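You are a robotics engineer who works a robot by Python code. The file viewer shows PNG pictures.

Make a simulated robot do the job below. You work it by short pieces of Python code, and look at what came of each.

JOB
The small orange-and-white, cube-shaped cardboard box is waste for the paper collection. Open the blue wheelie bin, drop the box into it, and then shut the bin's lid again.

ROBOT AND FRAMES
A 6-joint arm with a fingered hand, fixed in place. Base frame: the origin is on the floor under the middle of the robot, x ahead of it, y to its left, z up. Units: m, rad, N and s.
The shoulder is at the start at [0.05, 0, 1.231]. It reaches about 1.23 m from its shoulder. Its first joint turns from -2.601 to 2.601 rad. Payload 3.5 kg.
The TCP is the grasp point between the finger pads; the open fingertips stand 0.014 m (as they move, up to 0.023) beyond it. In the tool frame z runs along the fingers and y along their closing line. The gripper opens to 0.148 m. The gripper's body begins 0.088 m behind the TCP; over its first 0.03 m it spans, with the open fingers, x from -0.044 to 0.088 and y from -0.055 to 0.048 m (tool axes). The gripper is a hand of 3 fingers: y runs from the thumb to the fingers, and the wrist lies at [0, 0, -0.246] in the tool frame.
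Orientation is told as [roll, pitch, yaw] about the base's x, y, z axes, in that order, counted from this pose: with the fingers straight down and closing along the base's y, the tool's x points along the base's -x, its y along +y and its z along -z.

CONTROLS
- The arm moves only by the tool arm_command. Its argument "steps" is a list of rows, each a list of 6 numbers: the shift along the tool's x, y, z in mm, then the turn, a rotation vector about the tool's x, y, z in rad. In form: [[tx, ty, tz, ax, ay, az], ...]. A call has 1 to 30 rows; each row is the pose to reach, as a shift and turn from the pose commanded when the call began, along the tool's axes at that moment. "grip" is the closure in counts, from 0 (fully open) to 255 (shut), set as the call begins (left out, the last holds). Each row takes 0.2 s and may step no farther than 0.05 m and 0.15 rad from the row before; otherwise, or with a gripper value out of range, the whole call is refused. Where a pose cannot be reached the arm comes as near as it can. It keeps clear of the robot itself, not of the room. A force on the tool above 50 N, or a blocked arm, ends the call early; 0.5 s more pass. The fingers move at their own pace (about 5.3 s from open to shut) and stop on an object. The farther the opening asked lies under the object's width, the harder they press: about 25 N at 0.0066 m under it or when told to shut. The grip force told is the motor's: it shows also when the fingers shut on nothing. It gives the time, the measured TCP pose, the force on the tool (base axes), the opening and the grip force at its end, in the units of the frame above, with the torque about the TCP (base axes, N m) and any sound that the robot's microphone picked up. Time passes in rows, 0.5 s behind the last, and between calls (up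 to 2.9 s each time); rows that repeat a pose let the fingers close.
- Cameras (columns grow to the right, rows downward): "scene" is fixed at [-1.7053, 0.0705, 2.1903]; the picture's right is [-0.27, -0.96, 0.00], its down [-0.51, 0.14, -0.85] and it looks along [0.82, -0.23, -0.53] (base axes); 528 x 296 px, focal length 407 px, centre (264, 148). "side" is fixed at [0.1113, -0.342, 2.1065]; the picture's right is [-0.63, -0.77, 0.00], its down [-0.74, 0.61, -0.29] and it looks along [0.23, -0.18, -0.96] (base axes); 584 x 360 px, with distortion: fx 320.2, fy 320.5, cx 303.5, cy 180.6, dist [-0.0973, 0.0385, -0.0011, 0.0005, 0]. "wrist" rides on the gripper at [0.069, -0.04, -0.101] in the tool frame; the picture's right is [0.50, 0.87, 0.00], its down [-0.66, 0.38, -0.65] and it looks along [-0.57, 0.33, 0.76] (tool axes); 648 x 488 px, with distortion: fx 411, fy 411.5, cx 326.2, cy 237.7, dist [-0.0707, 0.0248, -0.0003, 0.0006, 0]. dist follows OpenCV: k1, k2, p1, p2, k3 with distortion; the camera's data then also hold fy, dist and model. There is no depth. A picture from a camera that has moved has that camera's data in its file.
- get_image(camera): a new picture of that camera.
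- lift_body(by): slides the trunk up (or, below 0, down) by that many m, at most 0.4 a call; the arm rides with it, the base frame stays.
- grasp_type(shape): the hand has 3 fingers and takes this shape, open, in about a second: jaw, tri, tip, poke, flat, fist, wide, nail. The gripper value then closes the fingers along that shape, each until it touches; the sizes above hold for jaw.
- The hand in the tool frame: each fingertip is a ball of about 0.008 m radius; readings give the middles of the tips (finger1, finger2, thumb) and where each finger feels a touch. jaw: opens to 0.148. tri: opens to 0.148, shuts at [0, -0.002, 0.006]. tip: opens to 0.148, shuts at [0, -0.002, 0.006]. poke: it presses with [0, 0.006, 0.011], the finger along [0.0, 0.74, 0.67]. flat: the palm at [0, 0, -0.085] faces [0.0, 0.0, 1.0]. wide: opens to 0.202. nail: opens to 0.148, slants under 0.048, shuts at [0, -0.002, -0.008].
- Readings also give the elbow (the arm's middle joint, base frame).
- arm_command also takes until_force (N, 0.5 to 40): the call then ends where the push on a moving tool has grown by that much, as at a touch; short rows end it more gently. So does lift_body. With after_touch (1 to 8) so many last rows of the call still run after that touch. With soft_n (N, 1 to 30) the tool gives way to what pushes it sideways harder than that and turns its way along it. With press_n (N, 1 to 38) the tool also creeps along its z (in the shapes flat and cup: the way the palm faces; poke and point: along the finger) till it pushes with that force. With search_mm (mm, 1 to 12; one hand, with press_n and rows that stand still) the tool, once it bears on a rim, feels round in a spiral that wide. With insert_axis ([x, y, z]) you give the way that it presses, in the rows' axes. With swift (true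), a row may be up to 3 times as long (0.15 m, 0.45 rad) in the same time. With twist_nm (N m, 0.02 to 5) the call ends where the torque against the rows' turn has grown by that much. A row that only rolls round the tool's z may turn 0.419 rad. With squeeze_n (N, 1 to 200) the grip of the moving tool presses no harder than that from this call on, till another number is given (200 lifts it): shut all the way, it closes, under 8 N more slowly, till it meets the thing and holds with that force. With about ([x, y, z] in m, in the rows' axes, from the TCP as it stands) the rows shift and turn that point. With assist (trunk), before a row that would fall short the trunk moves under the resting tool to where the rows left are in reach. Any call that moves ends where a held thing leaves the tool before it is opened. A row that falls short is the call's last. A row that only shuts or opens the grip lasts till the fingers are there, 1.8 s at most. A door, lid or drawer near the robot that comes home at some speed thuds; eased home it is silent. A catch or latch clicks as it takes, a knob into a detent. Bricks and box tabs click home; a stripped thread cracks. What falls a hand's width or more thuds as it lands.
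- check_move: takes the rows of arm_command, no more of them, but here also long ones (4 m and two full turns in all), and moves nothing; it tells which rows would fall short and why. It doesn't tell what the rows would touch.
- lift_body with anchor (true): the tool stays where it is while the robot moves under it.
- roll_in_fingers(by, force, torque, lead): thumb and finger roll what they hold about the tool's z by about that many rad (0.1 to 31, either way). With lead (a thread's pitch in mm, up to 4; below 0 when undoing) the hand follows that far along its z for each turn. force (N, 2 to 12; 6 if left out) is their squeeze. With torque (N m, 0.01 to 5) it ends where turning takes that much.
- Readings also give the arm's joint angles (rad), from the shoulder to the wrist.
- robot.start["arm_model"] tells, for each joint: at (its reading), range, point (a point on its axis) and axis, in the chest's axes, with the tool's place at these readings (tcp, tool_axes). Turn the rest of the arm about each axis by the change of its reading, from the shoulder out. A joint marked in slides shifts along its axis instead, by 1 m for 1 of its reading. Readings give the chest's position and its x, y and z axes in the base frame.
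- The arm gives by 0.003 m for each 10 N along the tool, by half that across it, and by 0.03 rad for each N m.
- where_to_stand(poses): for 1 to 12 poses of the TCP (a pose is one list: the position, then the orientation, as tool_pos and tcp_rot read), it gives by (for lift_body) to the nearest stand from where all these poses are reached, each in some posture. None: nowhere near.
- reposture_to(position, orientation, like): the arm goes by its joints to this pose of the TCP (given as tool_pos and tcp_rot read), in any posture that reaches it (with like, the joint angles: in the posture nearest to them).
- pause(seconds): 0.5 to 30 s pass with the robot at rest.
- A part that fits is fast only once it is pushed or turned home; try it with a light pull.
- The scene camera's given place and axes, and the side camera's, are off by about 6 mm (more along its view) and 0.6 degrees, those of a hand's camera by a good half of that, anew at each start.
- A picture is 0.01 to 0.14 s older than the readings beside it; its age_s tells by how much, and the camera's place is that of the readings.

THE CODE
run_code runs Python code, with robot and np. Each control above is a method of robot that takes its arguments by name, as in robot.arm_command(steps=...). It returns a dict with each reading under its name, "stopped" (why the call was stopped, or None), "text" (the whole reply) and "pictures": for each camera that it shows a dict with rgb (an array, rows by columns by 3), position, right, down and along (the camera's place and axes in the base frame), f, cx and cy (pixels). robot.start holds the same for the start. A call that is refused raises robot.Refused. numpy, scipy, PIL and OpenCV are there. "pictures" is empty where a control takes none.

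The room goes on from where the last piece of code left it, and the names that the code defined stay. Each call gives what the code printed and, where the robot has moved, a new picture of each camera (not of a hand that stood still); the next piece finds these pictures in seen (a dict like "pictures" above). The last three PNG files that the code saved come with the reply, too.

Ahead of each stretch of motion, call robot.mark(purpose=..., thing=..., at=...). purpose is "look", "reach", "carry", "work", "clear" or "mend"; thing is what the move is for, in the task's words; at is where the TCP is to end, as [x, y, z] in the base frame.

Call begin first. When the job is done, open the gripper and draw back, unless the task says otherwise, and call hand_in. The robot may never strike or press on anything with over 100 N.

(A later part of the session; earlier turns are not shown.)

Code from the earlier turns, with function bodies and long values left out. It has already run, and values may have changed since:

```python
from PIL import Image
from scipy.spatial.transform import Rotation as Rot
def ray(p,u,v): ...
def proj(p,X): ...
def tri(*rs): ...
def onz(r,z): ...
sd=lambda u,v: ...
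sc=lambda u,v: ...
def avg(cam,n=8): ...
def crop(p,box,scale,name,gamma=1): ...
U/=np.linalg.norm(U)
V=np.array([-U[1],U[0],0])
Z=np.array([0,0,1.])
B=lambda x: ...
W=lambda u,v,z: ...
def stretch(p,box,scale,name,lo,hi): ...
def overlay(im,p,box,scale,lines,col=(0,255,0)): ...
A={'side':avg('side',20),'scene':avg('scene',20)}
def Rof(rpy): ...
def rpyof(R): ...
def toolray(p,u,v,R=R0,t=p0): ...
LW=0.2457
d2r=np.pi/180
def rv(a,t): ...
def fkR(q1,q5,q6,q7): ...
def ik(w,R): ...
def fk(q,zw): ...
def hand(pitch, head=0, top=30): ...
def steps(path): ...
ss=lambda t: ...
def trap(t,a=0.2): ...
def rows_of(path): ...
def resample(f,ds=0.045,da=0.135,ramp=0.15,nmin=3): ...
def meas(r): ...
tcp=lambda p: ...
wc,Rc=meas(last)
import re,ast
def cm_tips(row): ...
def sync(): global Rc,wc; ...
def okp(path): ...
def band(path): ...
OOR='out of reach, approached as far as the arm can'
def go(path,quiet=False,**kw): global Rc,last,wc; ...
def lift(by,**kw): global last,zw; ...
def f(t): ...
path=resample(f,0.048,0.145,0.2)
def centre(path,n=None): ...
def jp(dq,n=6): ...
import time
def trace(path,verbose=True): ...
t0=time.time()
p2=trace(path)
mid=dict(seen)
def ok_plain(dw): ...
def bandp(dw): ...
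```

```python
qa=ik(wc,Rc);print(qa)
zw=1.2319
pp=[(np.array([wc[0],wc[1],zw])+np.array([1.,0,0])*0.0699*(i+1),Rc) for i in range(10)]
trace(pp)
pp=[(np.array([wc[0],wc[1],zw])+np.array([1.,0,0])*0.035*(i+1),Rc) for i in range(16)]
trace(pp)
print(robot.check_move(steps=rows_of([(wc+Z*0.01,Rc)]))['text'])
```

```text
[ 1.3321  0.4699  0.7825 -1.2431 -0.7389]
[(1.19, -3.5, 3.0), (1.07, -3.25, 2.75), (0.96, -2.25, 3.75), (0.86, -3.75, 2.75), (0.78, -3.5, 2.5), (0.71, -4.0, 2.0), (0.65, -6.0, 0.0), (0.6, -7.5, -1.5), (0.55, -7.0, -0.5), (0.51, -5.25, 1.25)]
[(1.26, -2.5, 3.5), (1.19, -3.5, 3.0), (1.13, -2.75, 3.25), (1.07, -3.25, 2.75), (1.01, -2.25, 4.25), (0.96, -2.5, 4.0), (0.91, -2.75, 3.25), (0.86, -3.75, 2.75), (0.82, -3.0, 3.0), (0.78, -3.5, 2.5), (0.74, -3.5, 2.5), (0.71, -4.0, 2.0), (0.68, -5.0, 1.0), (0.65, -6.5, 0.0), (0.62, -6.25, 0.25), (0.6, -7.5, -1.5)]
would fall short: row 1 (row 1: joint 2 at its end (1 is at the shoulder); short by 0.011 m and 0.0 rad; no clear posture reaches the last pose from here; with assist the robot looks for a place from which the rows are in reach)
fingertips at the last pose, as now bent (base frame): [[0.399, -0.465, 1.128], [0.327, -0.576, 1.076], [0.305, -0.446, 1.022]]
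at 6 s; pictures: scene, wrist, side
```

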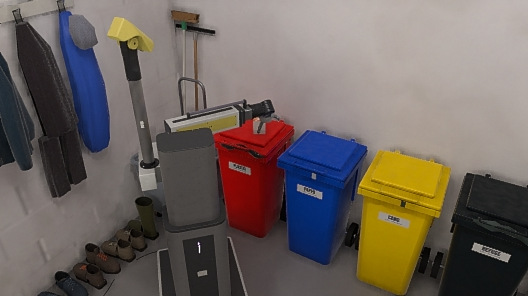

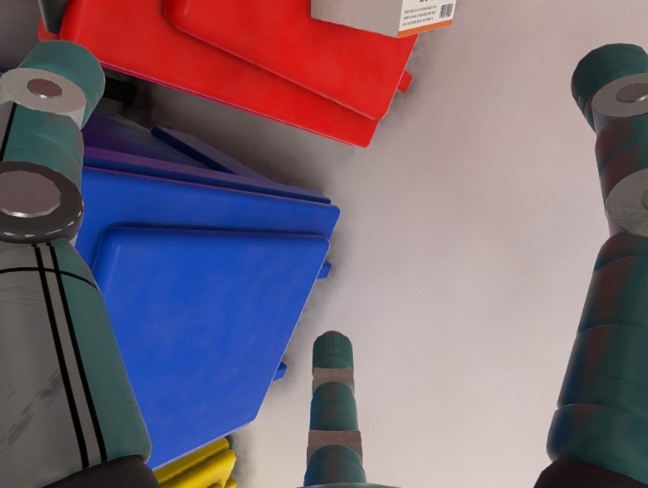

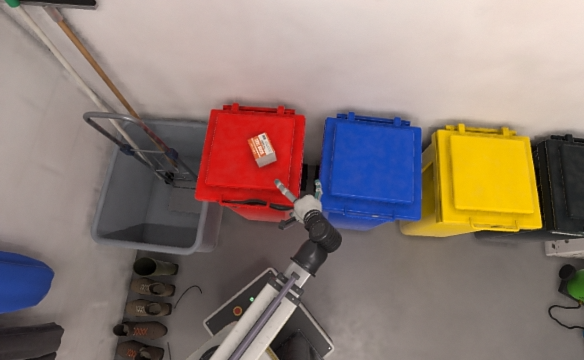

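```python
LIM=np.array([[-2.55,2.55],[0.447,0.994],[-2.84,2.84],[-1.98,-0.1],[-2.98,2.98]])
def chk(path):
    for i,(w,R) in enumerate(path):
        q=ik(w,R)
        if (q<LIM[:,0]).any() or (q>LIM[:,1]).any(): raise RuntimeError(f'row {i} {q}')
def go(path,quiet=False,**kw):
    global wc,Rc,last
    chk(path);goal=path[-1];path=list(path)
    for att in range(6):
        last=robot.arm_command(steps=rows_of(path[:30]),about=[0,0,-LW],**kw)
        sync()
        if last['stopped'] is not None: break
        if OOR in last:
            k=int(re.search(r'row (\d+)',str(last[OOR])).group(1));print('short:',last[OOR])
            path=path[k-1:];s=steps(path[:1])
            if s[0]>0.048 or s[1]>0.048 or s[2]>0.145:
                path=[((wc+path[0][0])/2,Rc@Rot.from_rotvec(Rot.from_matrix(Rc.T@path[0][1]).as_rotvec()/2).as_matrix())]+path
        else:
            path=path[30:]
            if not path: break
    w,R=meas(last)
    if not quiet: print(last['text']);print('cmd-plan',wc-goal[0],'meas-cmd',w-wc,Rot.from_matrix(R@Rc.T).as_rotvec())
    return last['stopped'] is None and OOR not in last
def lift(by,**kw):
    global last,zw
    last=robot.lift_body(by=float(by),**kw);sync();zw=last['chest position'][2]+0.0002
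    w,R=meas(last);print(last['text']);print('wc',wc,'meas-cmd',w-wc,Rot.from_matrix(R@Rc.T).as_rotvec())
    return last['stopped'] is None
def jmove(w,R,**kw):
    qa=ik(wc,Rc);qb=ik(w,R)
    return resample(lambda t:fk(qa+(qb-qa)*t,zw),**kw)
zw=1.2321
if go(jmove(W(-0.80,0.04,zw),hand(-20,0,30),ramp=0.2)):
    hi=robot.get_image(camera='wrist')['pictures']['wrist'];hi_r=last
    crop(hi,(0,0,648,488),2,'a.png',0.8)
    lift(-0.3)
```

```text
time_s: 8.7
tool_pos: [0.0878, -0.6182, 1.1481]
tcp_rot: [0.945, 0.955, -2.898]
wrist_force: [-0.3, 0.1, 0.0]
torque: [-0.01, -0.03, 0.03]
opening: 0.1479
grip_force: 0.0
shape: jaw
fingertips: [[0.0708, 0.0413, 0.0056], [-0.0709, 0.0413, 0.006], [0.0005, -0.082, 0.0059]]
joint angles: [1.838, 0.0, 0.003, 0.026, 1.176, -1.077, -0.325]
elbow: [-0.0476, -0.3575, 1.2299]
joints allow a turn about the tool's z of: [3.316, -2.618]
trunk travel left (down, up): [-0.746, 0.224]
chest position: [0.0007, -0.0002, 1.2318]
chest axes: [[1.0, 0.0, 0.0], [0.0, 1.0, 0.0], [0.0, 0.0, 1.0]]
cmd-plan [ 0.0002  0.0001 -0.0002] meas-cmd [ 0.     -0.0006 -0.0007] [-0.0007 -0.0049  0.0003]
time_s: 12.6
tool_pos: [0.0876, -0.6174, 0.8478]
tcp_rot: [0.945, 0.954, -2.897]
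wrist_force: [0.0, -0.7, 0.2]
torque: [-0.01, -0.05, -0.04]
opening: 0.1479
grip_force: 0.0
shape: jaw
fingertips: [[0.0708, 0.0413, 0.0056], [-0.0709, 0.0413, 0.006], [0.0005, -0.082, 0.0059]]
joint angles: [1.838, 0.0, 0.003, 0.026, 1.176, -1.077, -0.326]
elbow: [-0.0459, -0.3552, 0.9292]
trunk travel left (down, up): [-0.446, 0.524]
chest position: [-0.0012, -0.0, 0.9309]
chest axes: [[1.0, 0.0, 0.0], [0.0, 1.0, 0.0], [0.0, 0.0, 1.0]]
wc [-0.0737 -0.4519  0.9298] meas-cmd [-0.0008 -0.0007  0.0012] [ 0.0015 -0.0015  0.0012]
at 13 s; pictures: scene, wrist, side, a.png
```

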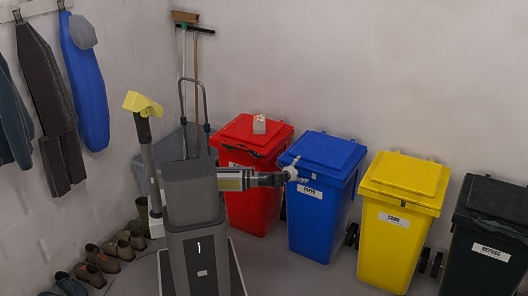

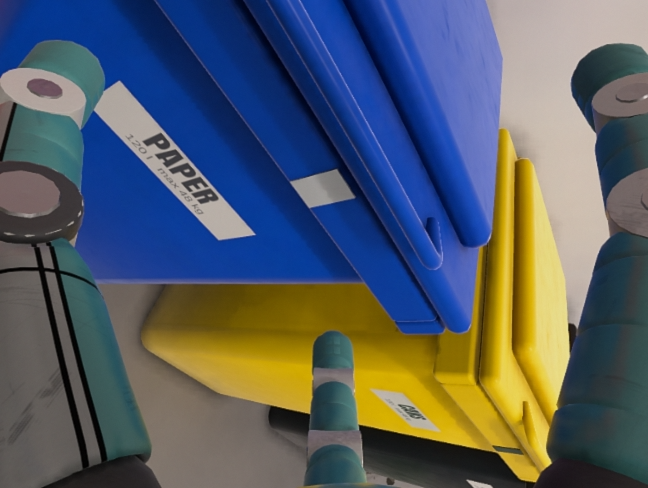

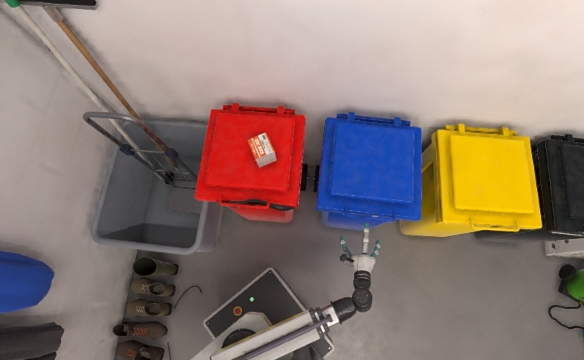

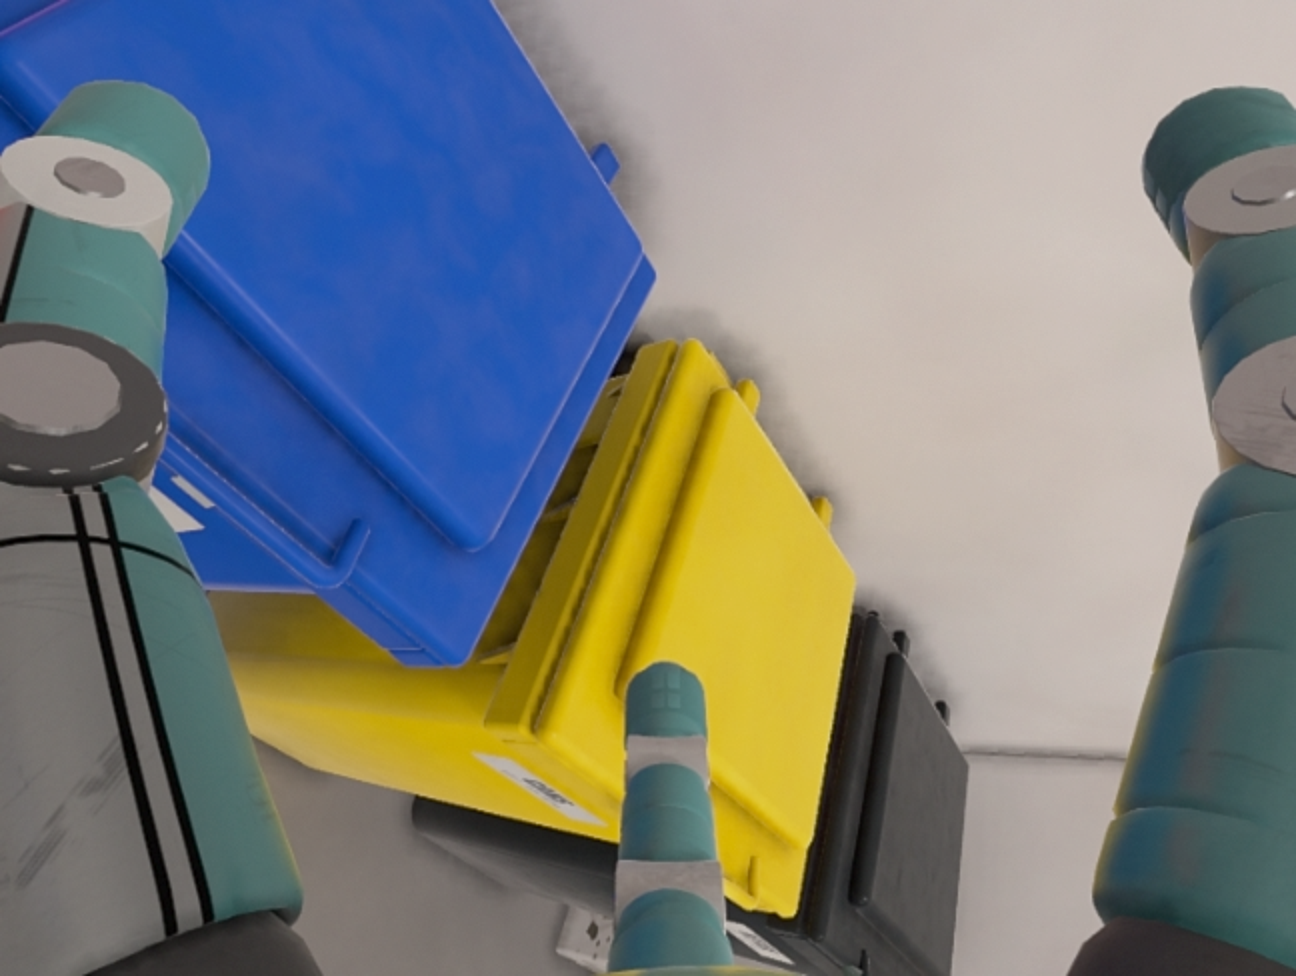

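```python
lo=avg('wrist',6);lo_r=last
crop(lo,(230,0,510,350),4,'a.png',0.7)
crop(hi,(60,170,280,350),6,'b.png',0.7)
A2=avg('side',6)
crop(A2,(305,170,435,330),8,'c.png',0.7)
w,R=meas(last)
print((proj(A2,[w+R@(np.array(t)+[0,0,LW]) for t in last['fingertips']])+0.5-[305,170])*8)
print(proj(lo,[w+R@(np.array(t)+[0,0,LW]) for t in last['fingertips']]))
print([B(w+R@(np.array(t)+[0,0,LW])) for t in last['fingertips']],B(lo['position']))
```

```text
[[489.6639 439.6799]
 [581.0895 570.7173]
 [301.0632 542.2694]]
[[589.787   89.0317]
 [328.0094 351.9991]
 [ 65.8696  87.4622]]
[array([-0.5359,  0.04  ,  0.923 ]), array([-0.577 , -0.0307,  0.8073]), array([-0.5772,  0.1118,  0.8078])] [-0.6517  0.1105  0.9202]
at 13 s; pictures: a.png, b.png, c.png
```

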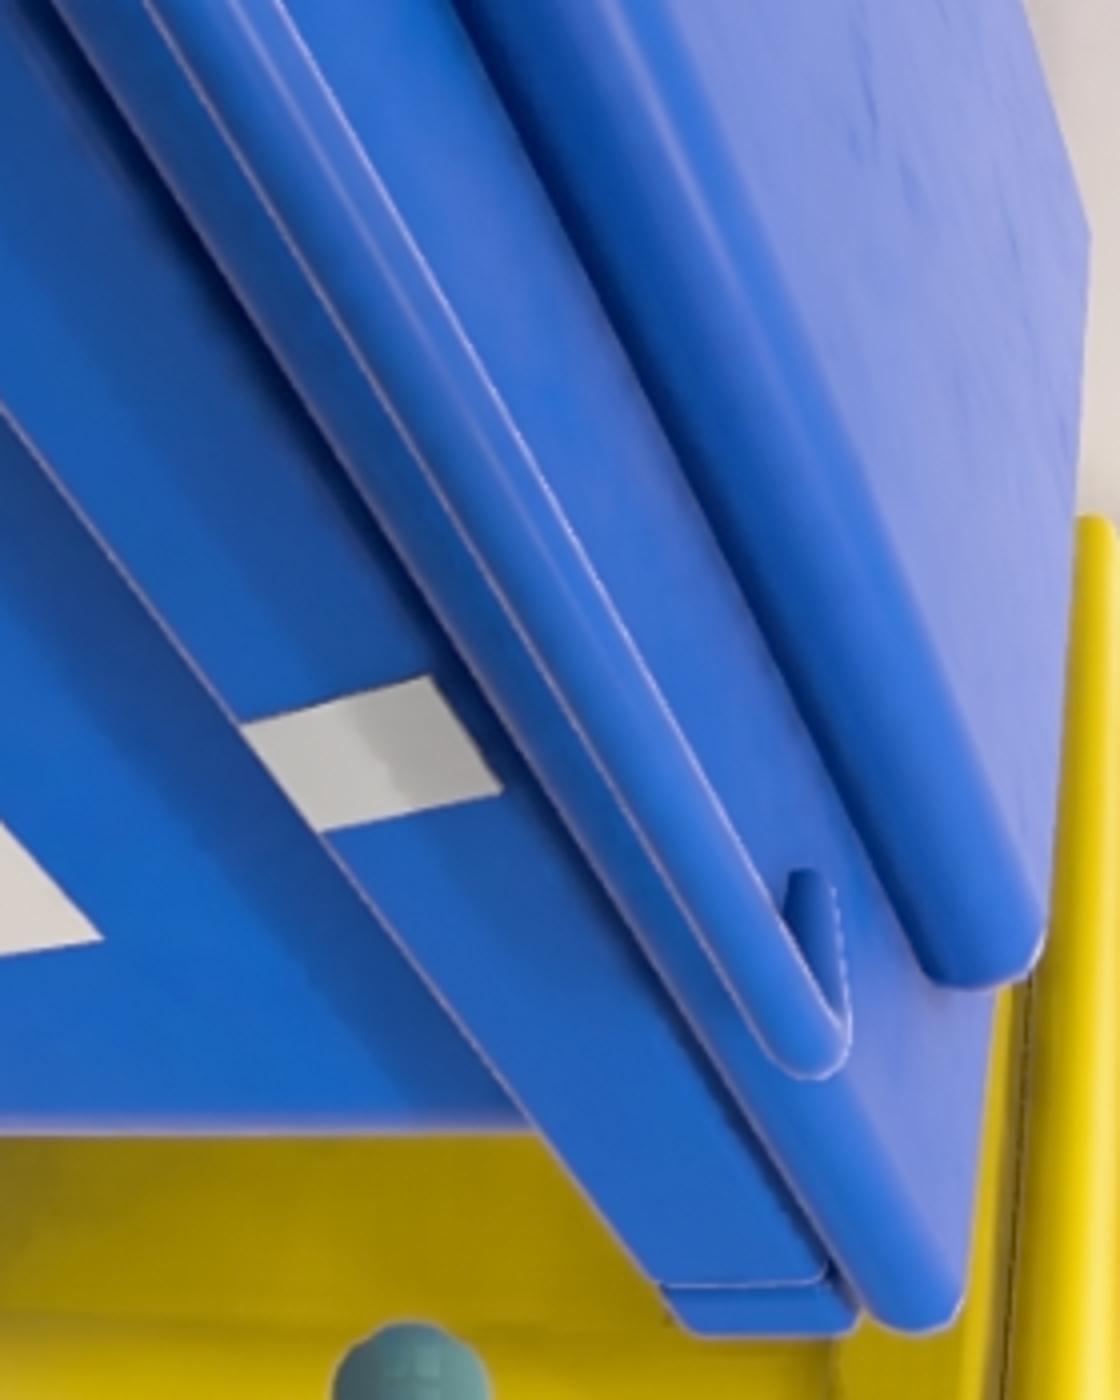

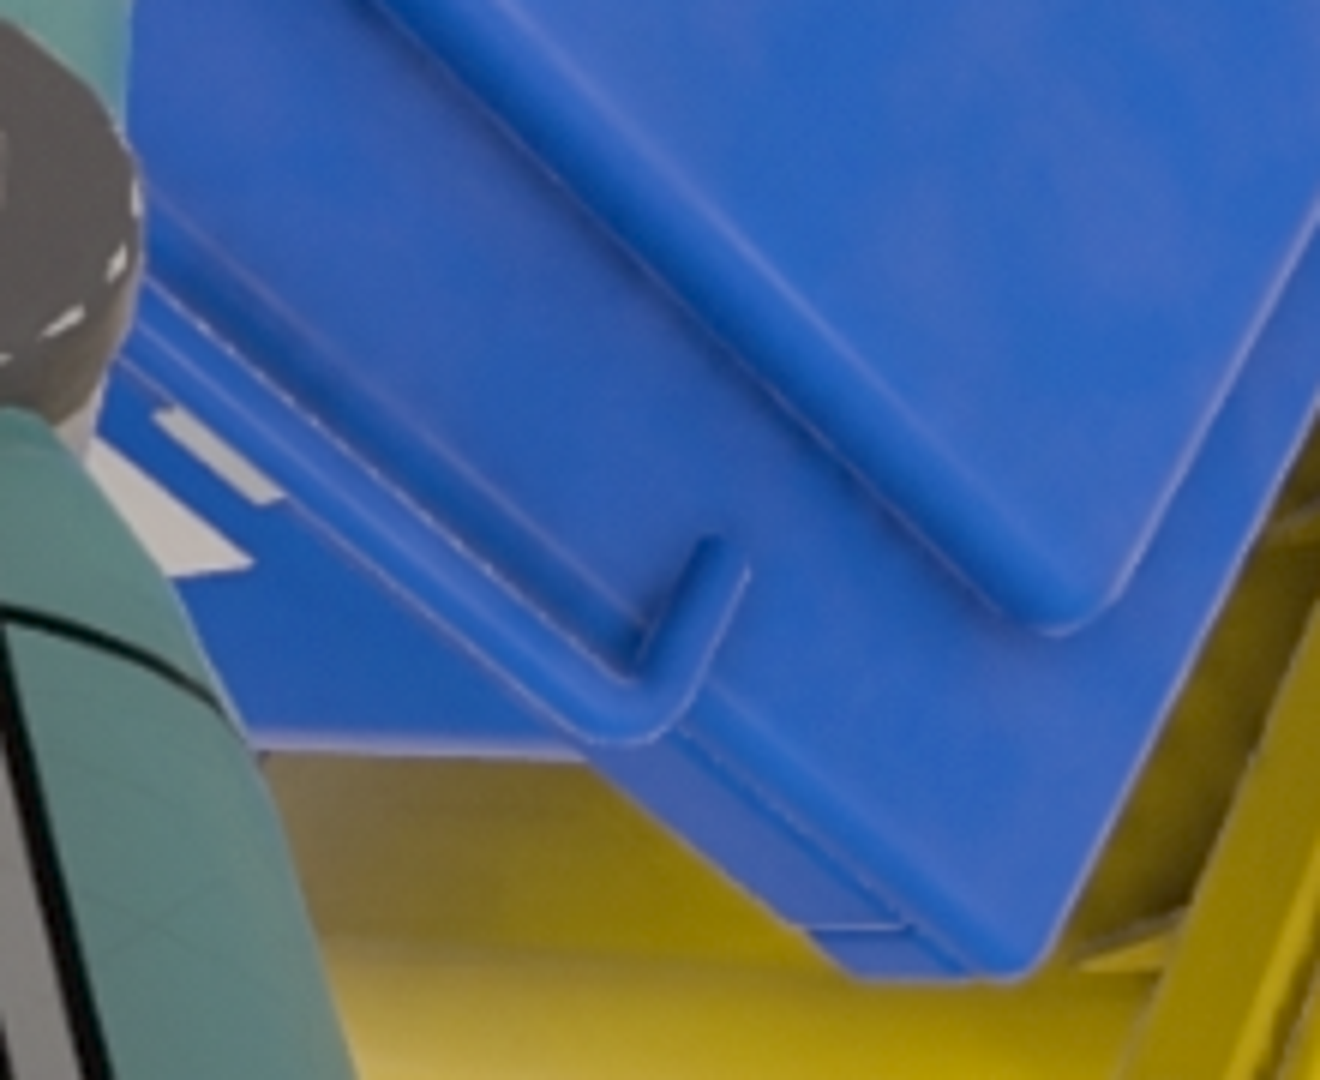

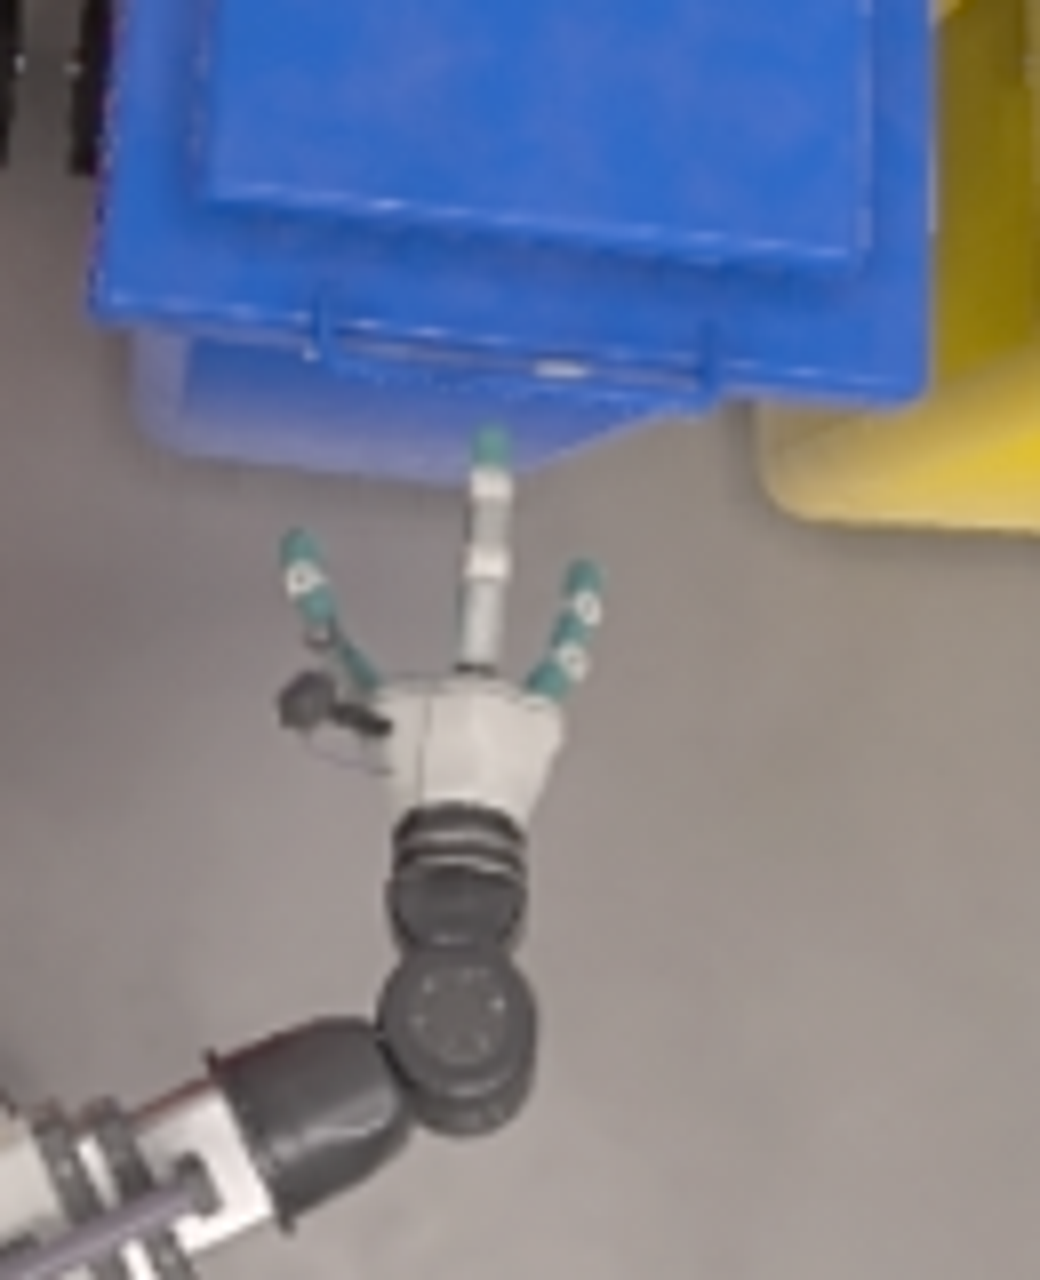

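```python
L=lambda u,v:ray(lo,230+u/4-0.5,v/4-0.5)
Hh=lambda u,v:ray(hi,60+u/6-0.5,170+v/6-0.5)
Sd=lambda u,v:ray(A2,305+u/8-0.5,170+v/8-0.5)
for nm,rs in {'sticker BL':(L(243,727),Hh(153,417)),'sticker BR':(L(320,832),Hh(260,505)),'label TR':(L(103,938),Hh(256,566)),
 'strut end':(L(815,875),Hh(730,548)),'bar corner':(L(815,1042),Hh(642,708)),'collar bot':(L(660,1285),Hh(800,928)),'collar top':(L(825,1278),Hh(910,925)),
 'hingeR':(ray(hi,302,81),ray(mid['wrist'],280,372),ray(A['side'],305+832/9-0.5,100+180/9-0.5)),'hingeL':(ray(mid['wrist'],325,270),ray(A['side'],305+420/9-0.5,100+133/9-0.5))}.items():
    x,e=tri(*rs);print(nm,B(x),np.round(e,4))
def ang(r): return np.degrees(np.arctan2(r[1][2],r[1]@U))
def line2(r): 
    o=B(r[0]);return np.array([o[0],o[2]]),np.array([r[1]@U,r[1][2]])/np.hypot(r[1]@U,r[1][2])
def x2(o1,a1,o2,a2):
    d1=np.array([np.cos(a1*d2r),np.sin(a1*d2r)]);d2=np.array([np.cos(a2*d2r),np.sin(a2*d2r)])
    t=np.linalg.solve(np.array([d1,-d2]).T,o2-o1);return o1+t[0]*d1,t
E={'lo bar low':[L(147,3),L(430,478),L(740,1005)],'lo bar up':[L(278,3),L(555,508),L(780,915)],'lo lid low':[L(53,3),L(400,565),L(800,1212)],'lo raised low':[L(452,3),L(915,950)],
'hi bar low':[Hh(120,360),Hh(400,590),Hh(560,725)],'hi bar up':[Hh(150,280),Hh(400,490),Hh(600,660)],'hi lid low':[Hh(690,738),Hh(950,955)],'hi raised low':[Hh(500,130),Hh(960,570)],'sd bar':[Sd(340,364),Sd(690,402)],'sd lid':[Sd(130,322),Sd(890,408)]}
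for k,v in E.items(): print(k,np.round([ang(r) for r in v],2))
m={k:np.mean([ang(r) for r in v]) for k,v in E.items()}
ol=B(lo['position'])[[0,2]];oh=B(hi['position'])[[0,2]];os_=B(A2['position'])[[0,2]]
c,t=x2(ol,(m['lo bar low']+m['lo bar up'])/2,oh,(m['hi bar low']+m['hi bar up'])/2);print('bar',c,t[0]*(m['lo bar up']-m['lo bar low'])*d2r,t[1]*(m['hi bar up']-m['hi bar low'])*d2r)
print('bar side',x2(ol,(m['lo bar low']+m['lo bar up'])/2,os_,m['sd bar'])[0])
print('lid low',x2(ol,m['lo lid low'],oh,m['hi lid low'])[0],x2(ol,m['lo lid low'],os_,m['sd lid'])[0]);print('raised low',x2(ol,m['lo raised low'],oh,m['hi raised low'])[0])
```

```text
sticker BL [-0.4622 -0.0088  0.7485] [0.0007 0.0007]
sticker BR [-0.4624 -0.0342  0.7483] [0.0006 0.0006]
label TR [-0.4329 -0.0735  0.645 ] [0.0004 0.0004]
strut end [-0.4388 -0.0874  0.8175] [0.0003 0.0003]
bar corner [-0.4776 -0.0876  0.8228] [0.001 0.001]
collar bot [-0.4604 -0.1869  0.7462] [0.0006 0.0006]
collar top [-0.4612 -0.1851  0.7871] [0.0006 0.0006]
hingeR [-0.0175 -0.0964  0.8065] [0.0044 0.0043 0.0044]
hingeL [-0.0155  0.1146  0.8044] [0.0044 0.0044]
lo bar low [-31.19 -31.33 -31.51]
lo bar up [-27.78 -27.96 -27.94]
lo lid low [-33.6  -33.92 -34.27]
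lo raised low [-23.14 -23.31]
hi bar low [-67.71 -67.74 -67.85]
hi bar up [-66.11 -66.1  -66.14]
hi lid low [-66.2  -66.26]
hi raised low [-58.92 -58.84]
sd bar [-78.47 -78.51]
sd lid [-78.02 -78.2 ]
bar [-0.4819  0.8237] 0.011758925500574264 0.012430283297333394
bar side [-0.4885  0.8275]
lid low [-0.4626  0.793 ] [-0.4741  0.8008]
raised low [-0.4057  0.8147]
at 13 s; pictures: none, as the robot has not moved
```

```python
def tile(items,name):
    ims=[]
    for p,box,s in items:
        a=(255*(p['rgb']/255.)**0.7).astype(np.uint8);im=Image.fromarray(a).crop(box);ims.append(im.resize((im.width*s,im.height*s),Image.BICUBIC))
    o=Image.new('RGB',(sum(i.width for i in ims),max(i.height for i in ims)));x=0
    for i in ims:o.paste(i,(x,0));x+=i.width
    o.save(name)
tile([(hi,(280,55,330,115),10),(mid['wrist'],(300,240,350,300),10),(mid['wrist'],(255,345,305,405),10)],'a.png')
crop(A['side'],(320,105,430,140),14,'b.png',0.7)
```

```text
at 13 s; pictures: a.png, b.png
```

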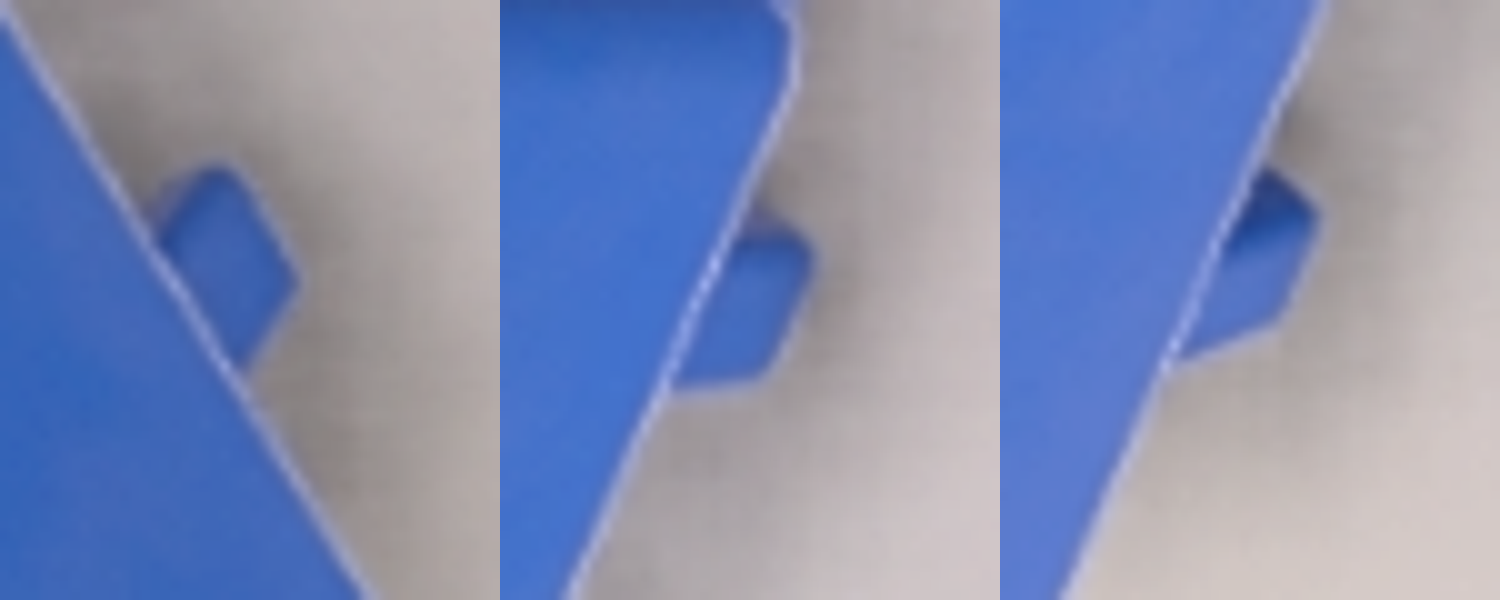

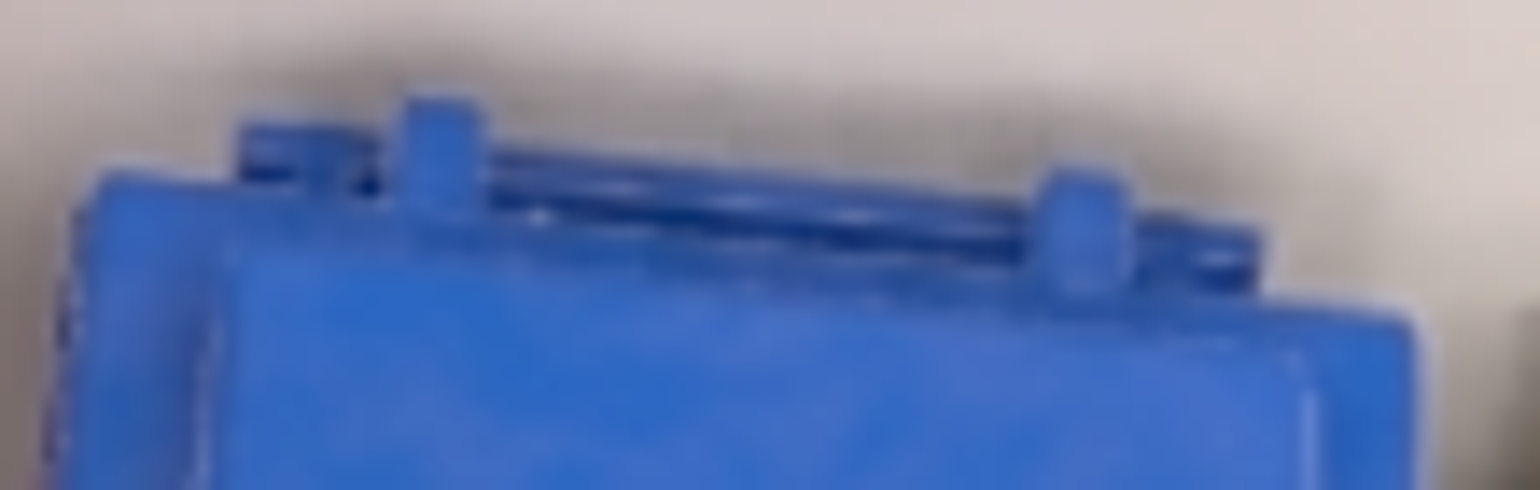

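```python
S3=lambda u,v:ray(A['side'],320+u/14-0.5,105+v/14-0.5)
r1=ray(hi,280+26.5-.5,55+22-.5);r2=ray(mid['wrist'],255+30-.5,345+26.5-.5);r3=S3(1085,172)
print(B(tri(r1,r2,r3)[0]),tri(r1,r2,r3)[1]);
for z in (0.81,0.80):print(z,[B(onz(r,z)) for r in (r1,r2,r3)])
for z in (0.795,0.785,0.775): print(z,'rear bar',B(onz(S3(520,172),z)),B(onz(S3(1000,222),z)),'edges',B(onz(S3(760,175),z))[0],B(onz(S3(760,222),z))[0])
print('lid rear',B(onz(S3(160,178),0.81)),B(onz(S3(1370,310),0.81)))
print('lid front',B(onz(Sd(130,322),0.795)),B(onz(Sd(890,408),0.795)),'bar',B(onz(Sd(340,364),0.824)),B(onz(Sd(690,402),0.824)))
```

```text
[-0.0054 -0.0961  0.8094] [0.005870849081767256, 0.0049832578424055625, 0.003973426951389434]
0.81 [array([ 0.0046, -0.0985,  0.81  ]), array([-0.0141, -0.0871,  0.81  ]), array([-0.0091, -0.0983,  0.81  ])]
0.8 [array([ 0.0206, -0.1036,  0.8   ]), array([ 0.0037, -0.1001,  0.8   ]), array([-0.0034, -0.101 ,  0.8   ])]
0.795 rear bar [-0.0223  0.0838  0.795 ] [-0.0223 -0.0745  0.795 ] edges -0.014339606701915877 -0.0315620204507996
0.785 rear bar [-0.0168  0.0826  0.785 ] [-0.0168 -0.077   0.785 ] edges -0.008737877416000201 -0.02609160960749828
0.775 rear bar [-0.0113  0.0813  0.775 ] [-0.0112 -0.0794  0.775 ] edges -0.0031361481300841293 -0.02062119876419656
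lid rear [-0.0459  0.2016  0.81  ] [-0.0481 -0.1921  0.81  ]
lid front [-0.4708  0.208   0.795 ] [-0.4751 -0.1916  0.795 ] bar [-0.4873  0.1007  0.824 ] [-0.4884 -0.0787  0.824 ]
at 13 s; pictures: none, as the robot has not moved
```

```python
T1=np.array([0.0708,0.0413,0.0056+LW]);T2=np.array([-0.0709,0.0413,0.006+LW]);T3=np.array([0.0005,-0.082,0.0059+LW]);TL=(T2+T3)/2
from scipy.optimize import brentq
def tip_pose(u,v,z,T=T1,head=0,top=30):
    pt=brentq(lambda p:(hand(p,head,top)@T)[2]+zw-z,-75,68)
    R=hand(pt,head,top);return W(u,v,z)-R@T,R
def tipsB(r=None):
    r=last if r is None else r;w,R=meas(r);return np.array([B(w+R@(np.array(t)+[0,0,LW])) for t in r['fingertips']])
def bez(Pts,t):
    Pts=[np.array(p,float) for p in Pts]
    while len(Pts)>1:Pts=[a*(1-t)+b*t for a,b in zip(Pts,Pts[1:])]
    return Pts[0]
lift(-0.048)
a=B(wc+Rc@T1);VC=0.012
path=resample(lambda t:tip_pose(*bez([a,[-0.532,0.02,0.81],[-0.525,VC,0.797],[-0.481,VC,0.800]],t)),ds=0.016,da=0.08,ramp=0.3)
print(len(path));go(path);print(tipsB())
crop(avg('side',6),(305,170,435,300),8,'c.png',0.7)
```

```text
time_s: 13.8
tool_pos: [0.0887, -0.6167, 0.7994]
tcp_rot: [0.945, 0.954, -2.899]
wrist_force: [0.3, -0.3, -0.4]
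torque: [0.0, 0.02, 0.04]
opening: 0.1479
grip_force: 0.2
shape: jaw
fingertips: [[0.0708, 0.0413, 0.0056], [-0.0709, 0.0413, 0.006], [0.0005, -0.082, 0.0059]]
joint angles: [1.838, 0.0, 0.003, 0.026, 1.176, -1.077, -0.326]
elbow: [-0.048, -0.3555, 0.8837]
trunk travel left (down, up): [-0.398, 0.572]
chest position: [-0.0, -0.0007, 0.8836]
chest axes: [[1.0, 0.0, 0.0], [0.0, 1.0, 0.0], [0.0, 0.0, 1.0]]
wc [-0.0737 -0.452   0.8819] meas-cmd [0.0006 0.0004 0.0008] [ 0.0013 -0.0015 -0.0009]
10
time_s: 16.0
tool_pos: [0.0921, -0.6627, 0.7378]
tcp_rot: [0.599, 0.769, 3.12]
wrist_force: [-0.4, 0.2, 0.8]
torque: [0.05, 0.01, -0.04]
opening: 0.1479
grip_force: 0.0
shape: jaw
fingertips: [[0.0708, 0.0413, 0.0056], [-0.0709, 0.0413, 0.006], [0.0005, -0.082, 0.0059]]
joint angles: [1.752, 0.0, 0.033, 0.056, 0.834, -1.087, -0.129]
elbow: [-0.0299, -0.4213, 0.8834]
joints allow a turn about the tool's z of: [3.142, -2.793]
trunk travel left (down, up): [-0.398, 0.572]
chest position: [-0.0, -0.0008, 0.8836]
chest axes: [[1.0, 0.0, 0.0], [0.0, 1.0, 0.0001], [0.0, -0.0001, 1.0]]
cmd-plan [ 0.      0.0001 -0.0001] meas-cmd [ 0.0004 -0.0004 -0.0001] [-0.004   0.0006  0.0001]
[[-0.4803  0.0118  0.8004]
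 [-0.5528 -0.0594  0.7017]
 [-0.5528  0.0831  0.7014]]
at 16 s; pictures: scene, wrist, side, c.png
```

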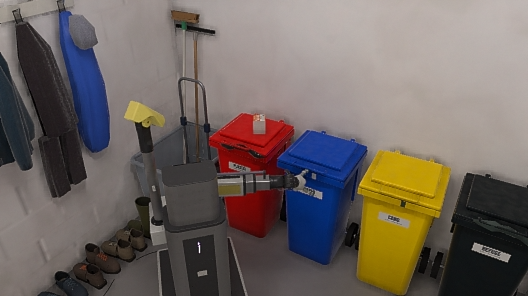

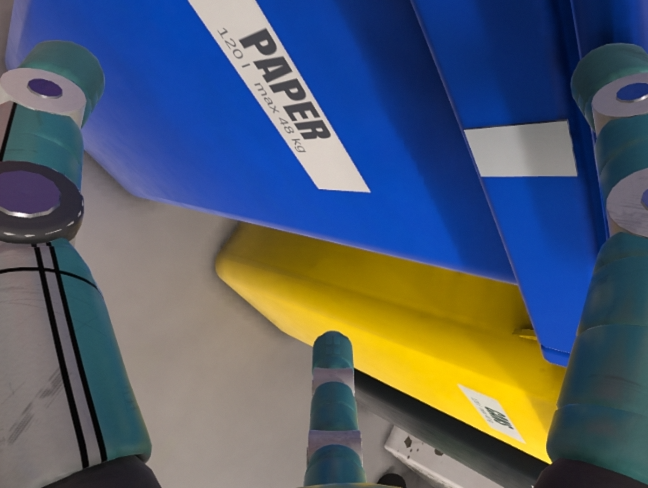

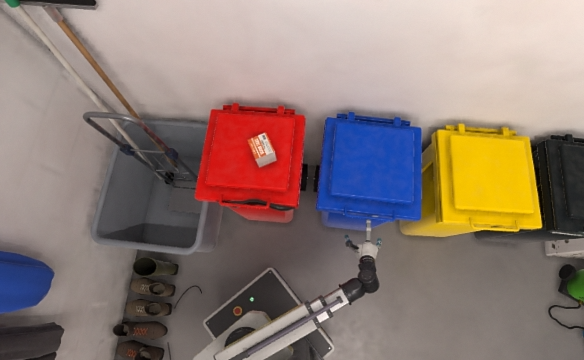

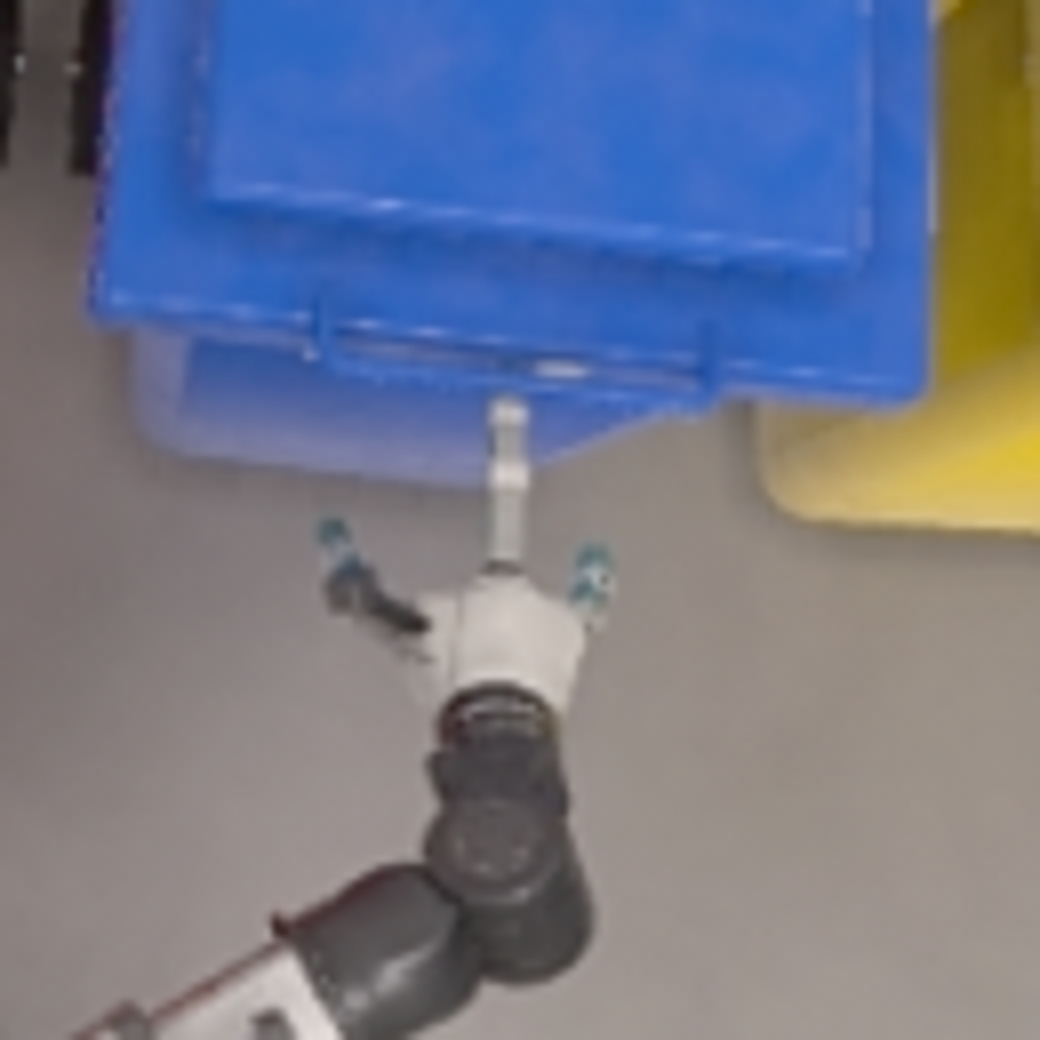

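```python
nw=robot.get_image(camera='wrist')['pictures']['wrist']
for a,b in (((464.5,129.5),(243,727)),((481,176.5),(320,832)),((567,120.5),(428,675)),((577,176),(502,792))):
    x,e=tri(ray(nw,*a),L(*b));print(B(x),np.round(e,4))
HG=np.array([-0.017,0.788])
def lidpt(r,h,th):
    # r: distance from the hinge along the lid, h: height above its underside plane
    c,s=np.cos(th*d2r),np.sin(th*d2r);return HG+np.array([-r*c+h*s,r*s+h*c])
def sock(th,r=0.4605,h=0.020):
    p=lidpt(r,h,th);return tip_pose(p[0],VC,p[1])
robot.mark(purpose='work',thing="blue wheelie bin's lid",at=[float(x) for x in W(-0.07,VC,1.08)])
path=[sock(-0.6,0.4615)]+[sock(t) for t in (0,0.7,1.6,2.7,3.8,4.6,5,5,5)]
go(path);print(tipsB())
crop(avg('side',6),(305,170,435,300),8,'c.png',0.7)
```

```text
[-0.4621 -0.01    0.7478] [0.0003 0.0003]
[-0.462  -0.0357  0.7473] [0.0003 0.0003]
[-0.4623 -0.0101  0.786 ] [0.0004 0.0004]
[-0.4626 -0.0355  0.7858] [0.0003 0.0003]
time_s: 18.5
tool_pos: [0.1069, -0.6756, 0.7753]
tcp_rot: [0.804, 0.889, -3.007]
wrist_force: [0.4, 0.4, -4.4]
mean force: [-0.7, 0.59, -4.24]
torque: [0.12, 0.04, 0.01]
opening: 0.1478
grip_force: 0.1
shape: jaw
fingertips: [[0.0739, 0.0416, 0.005], [-0.0709, 0.0413, 0.006], [0.0005, -0.082, 0.0059]]
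touch: [[0.0762, 0.0453, -0.004], -, -]
joint angles: [1.759, 0.0, 0.033, 0.054, 1.038, -1.033, -0.236]
elbow: [-0.0293, -0.4185, 0.8836]
joints allow a turn about the tool's z of: [0.0, 0.0]
trunk travel left (down, up): [-0.398, 0.572]
chest position: [-0.0, -0.0009, 0.8836]
chest axes: [[1.0, 0.0, 0.0], [0.0, 1.0, 0.0003], [0.0, -0.0003, 1.0]]
cmd-plan [-0.0005 -0.0002 -0.    ] meas-cmd [ 0.0018  0.0001 -0.001 ] [-0.002   0.0045  0.0037]
[[-0.4723  0.0149  0.8494]
 [-0.526  -0.0579  0.7364]
 [-0.5266  0.0845  0.7359]]
at 18 s; pictures: scene, wrist, side, c.png
```

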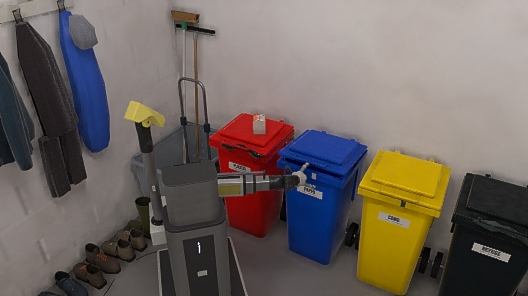

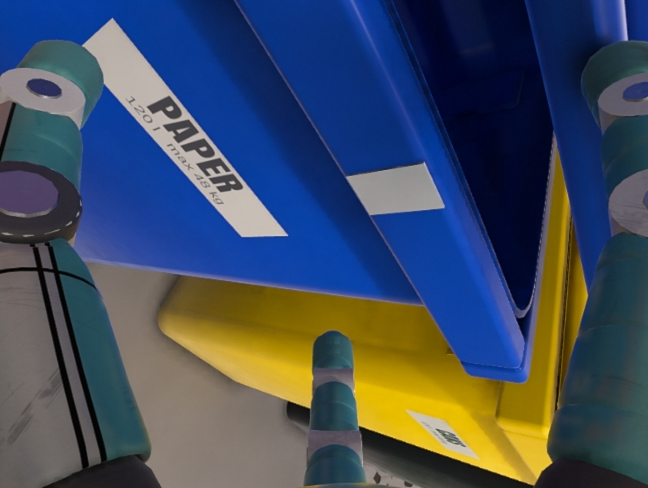

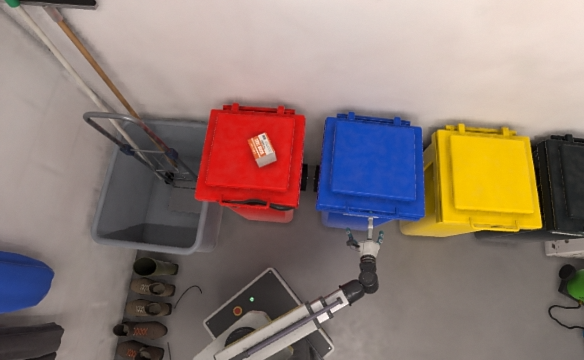

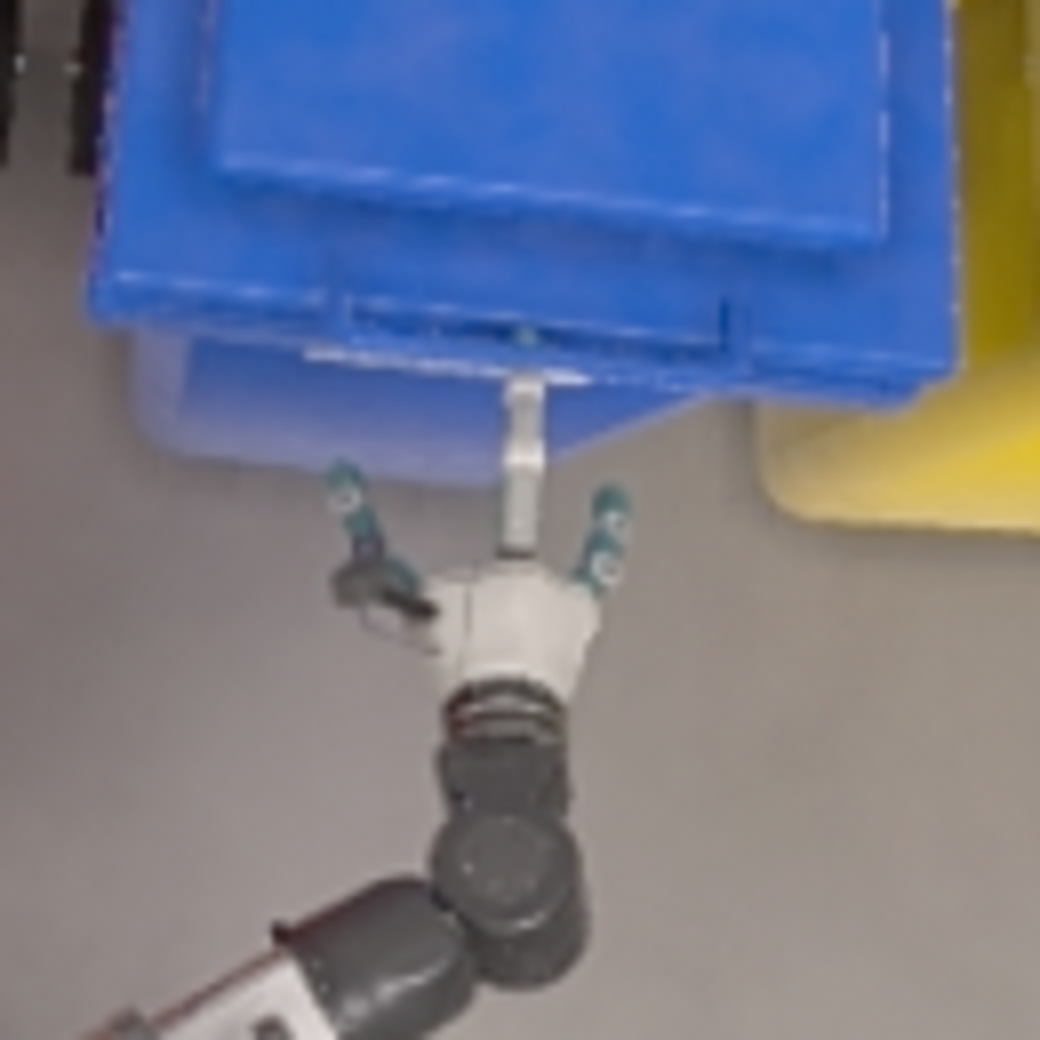

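```python
def touches(r=None):
    r=last if r is None else r;w,R=meas(r)
    t=r.get('touch');
    return t
print(last.get('touch'))
path=resample(lambda t:sock(5+23*t,0.4605+0.001*t,0.020+0.002*t),ds=0.022,da=0.09,ramp=0.25);path+=path[-1:]*2;print(len(path))
go(path);print(tipsB())
crop(avg('side',6),(305,100,455,280),6,'c.png',0.7)
crop(avg('scene',6),(260,95,390,215),8,'b.png',0.7)
```

```text
[[0.0762, 0.0453, -0.004], None, None]
15
time_s: 21.9
tool_pos: [0.1866, -0.757, 0.943]
tcp_rot: [2.034, 0.996, -1.967]
wrist_force: [-1.6, 0.1, -4.0]
mean force: [-0.56, 0.46, -4.11]
torque: [-0.02, -0.04, 0.0]
opening: 0.1478
grip_force: 0.2
shape: jaw
fingertips: [[0.0708, 0.0418, 0.0058], [-0.0709, 0.0413, 0.006], [0.0005, -0.082, 0.0059]]
touch: [[0.0725, 0.0428, 0.0068], -, -]
joint angles: [1.621, 0.0, 0.065, 0.084, 1.899, -0.855, -0.745]
elbow: [0.026, -0.4878, 0.8832]
joints allow a turn about the tool's z of: [3.665, -2.269]
trunk travel left (down, up): [-0.398, 0.572]
chest position: [-0.0, -0.001, 0.8836]
chest axes: [[1.0, 0.0, 0.0], [0.0, 1.0, 0.0003], [0.0, -0.0003, 1.0]]
cmd-plan [ 0.0004 -0.      0.0002] meas-cmd [-0.0001  0.0005 -0.0007] [-0.0019  0.0002  0.0018]
[[-0.4143  0.0127  1.0242]
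 [-0.3841 -0.0578  0.905 ]
 [-0.3845  0.0847  0.905 ]]
at 22 s; pictures: scene, wrist, side, c.png, b.png
```

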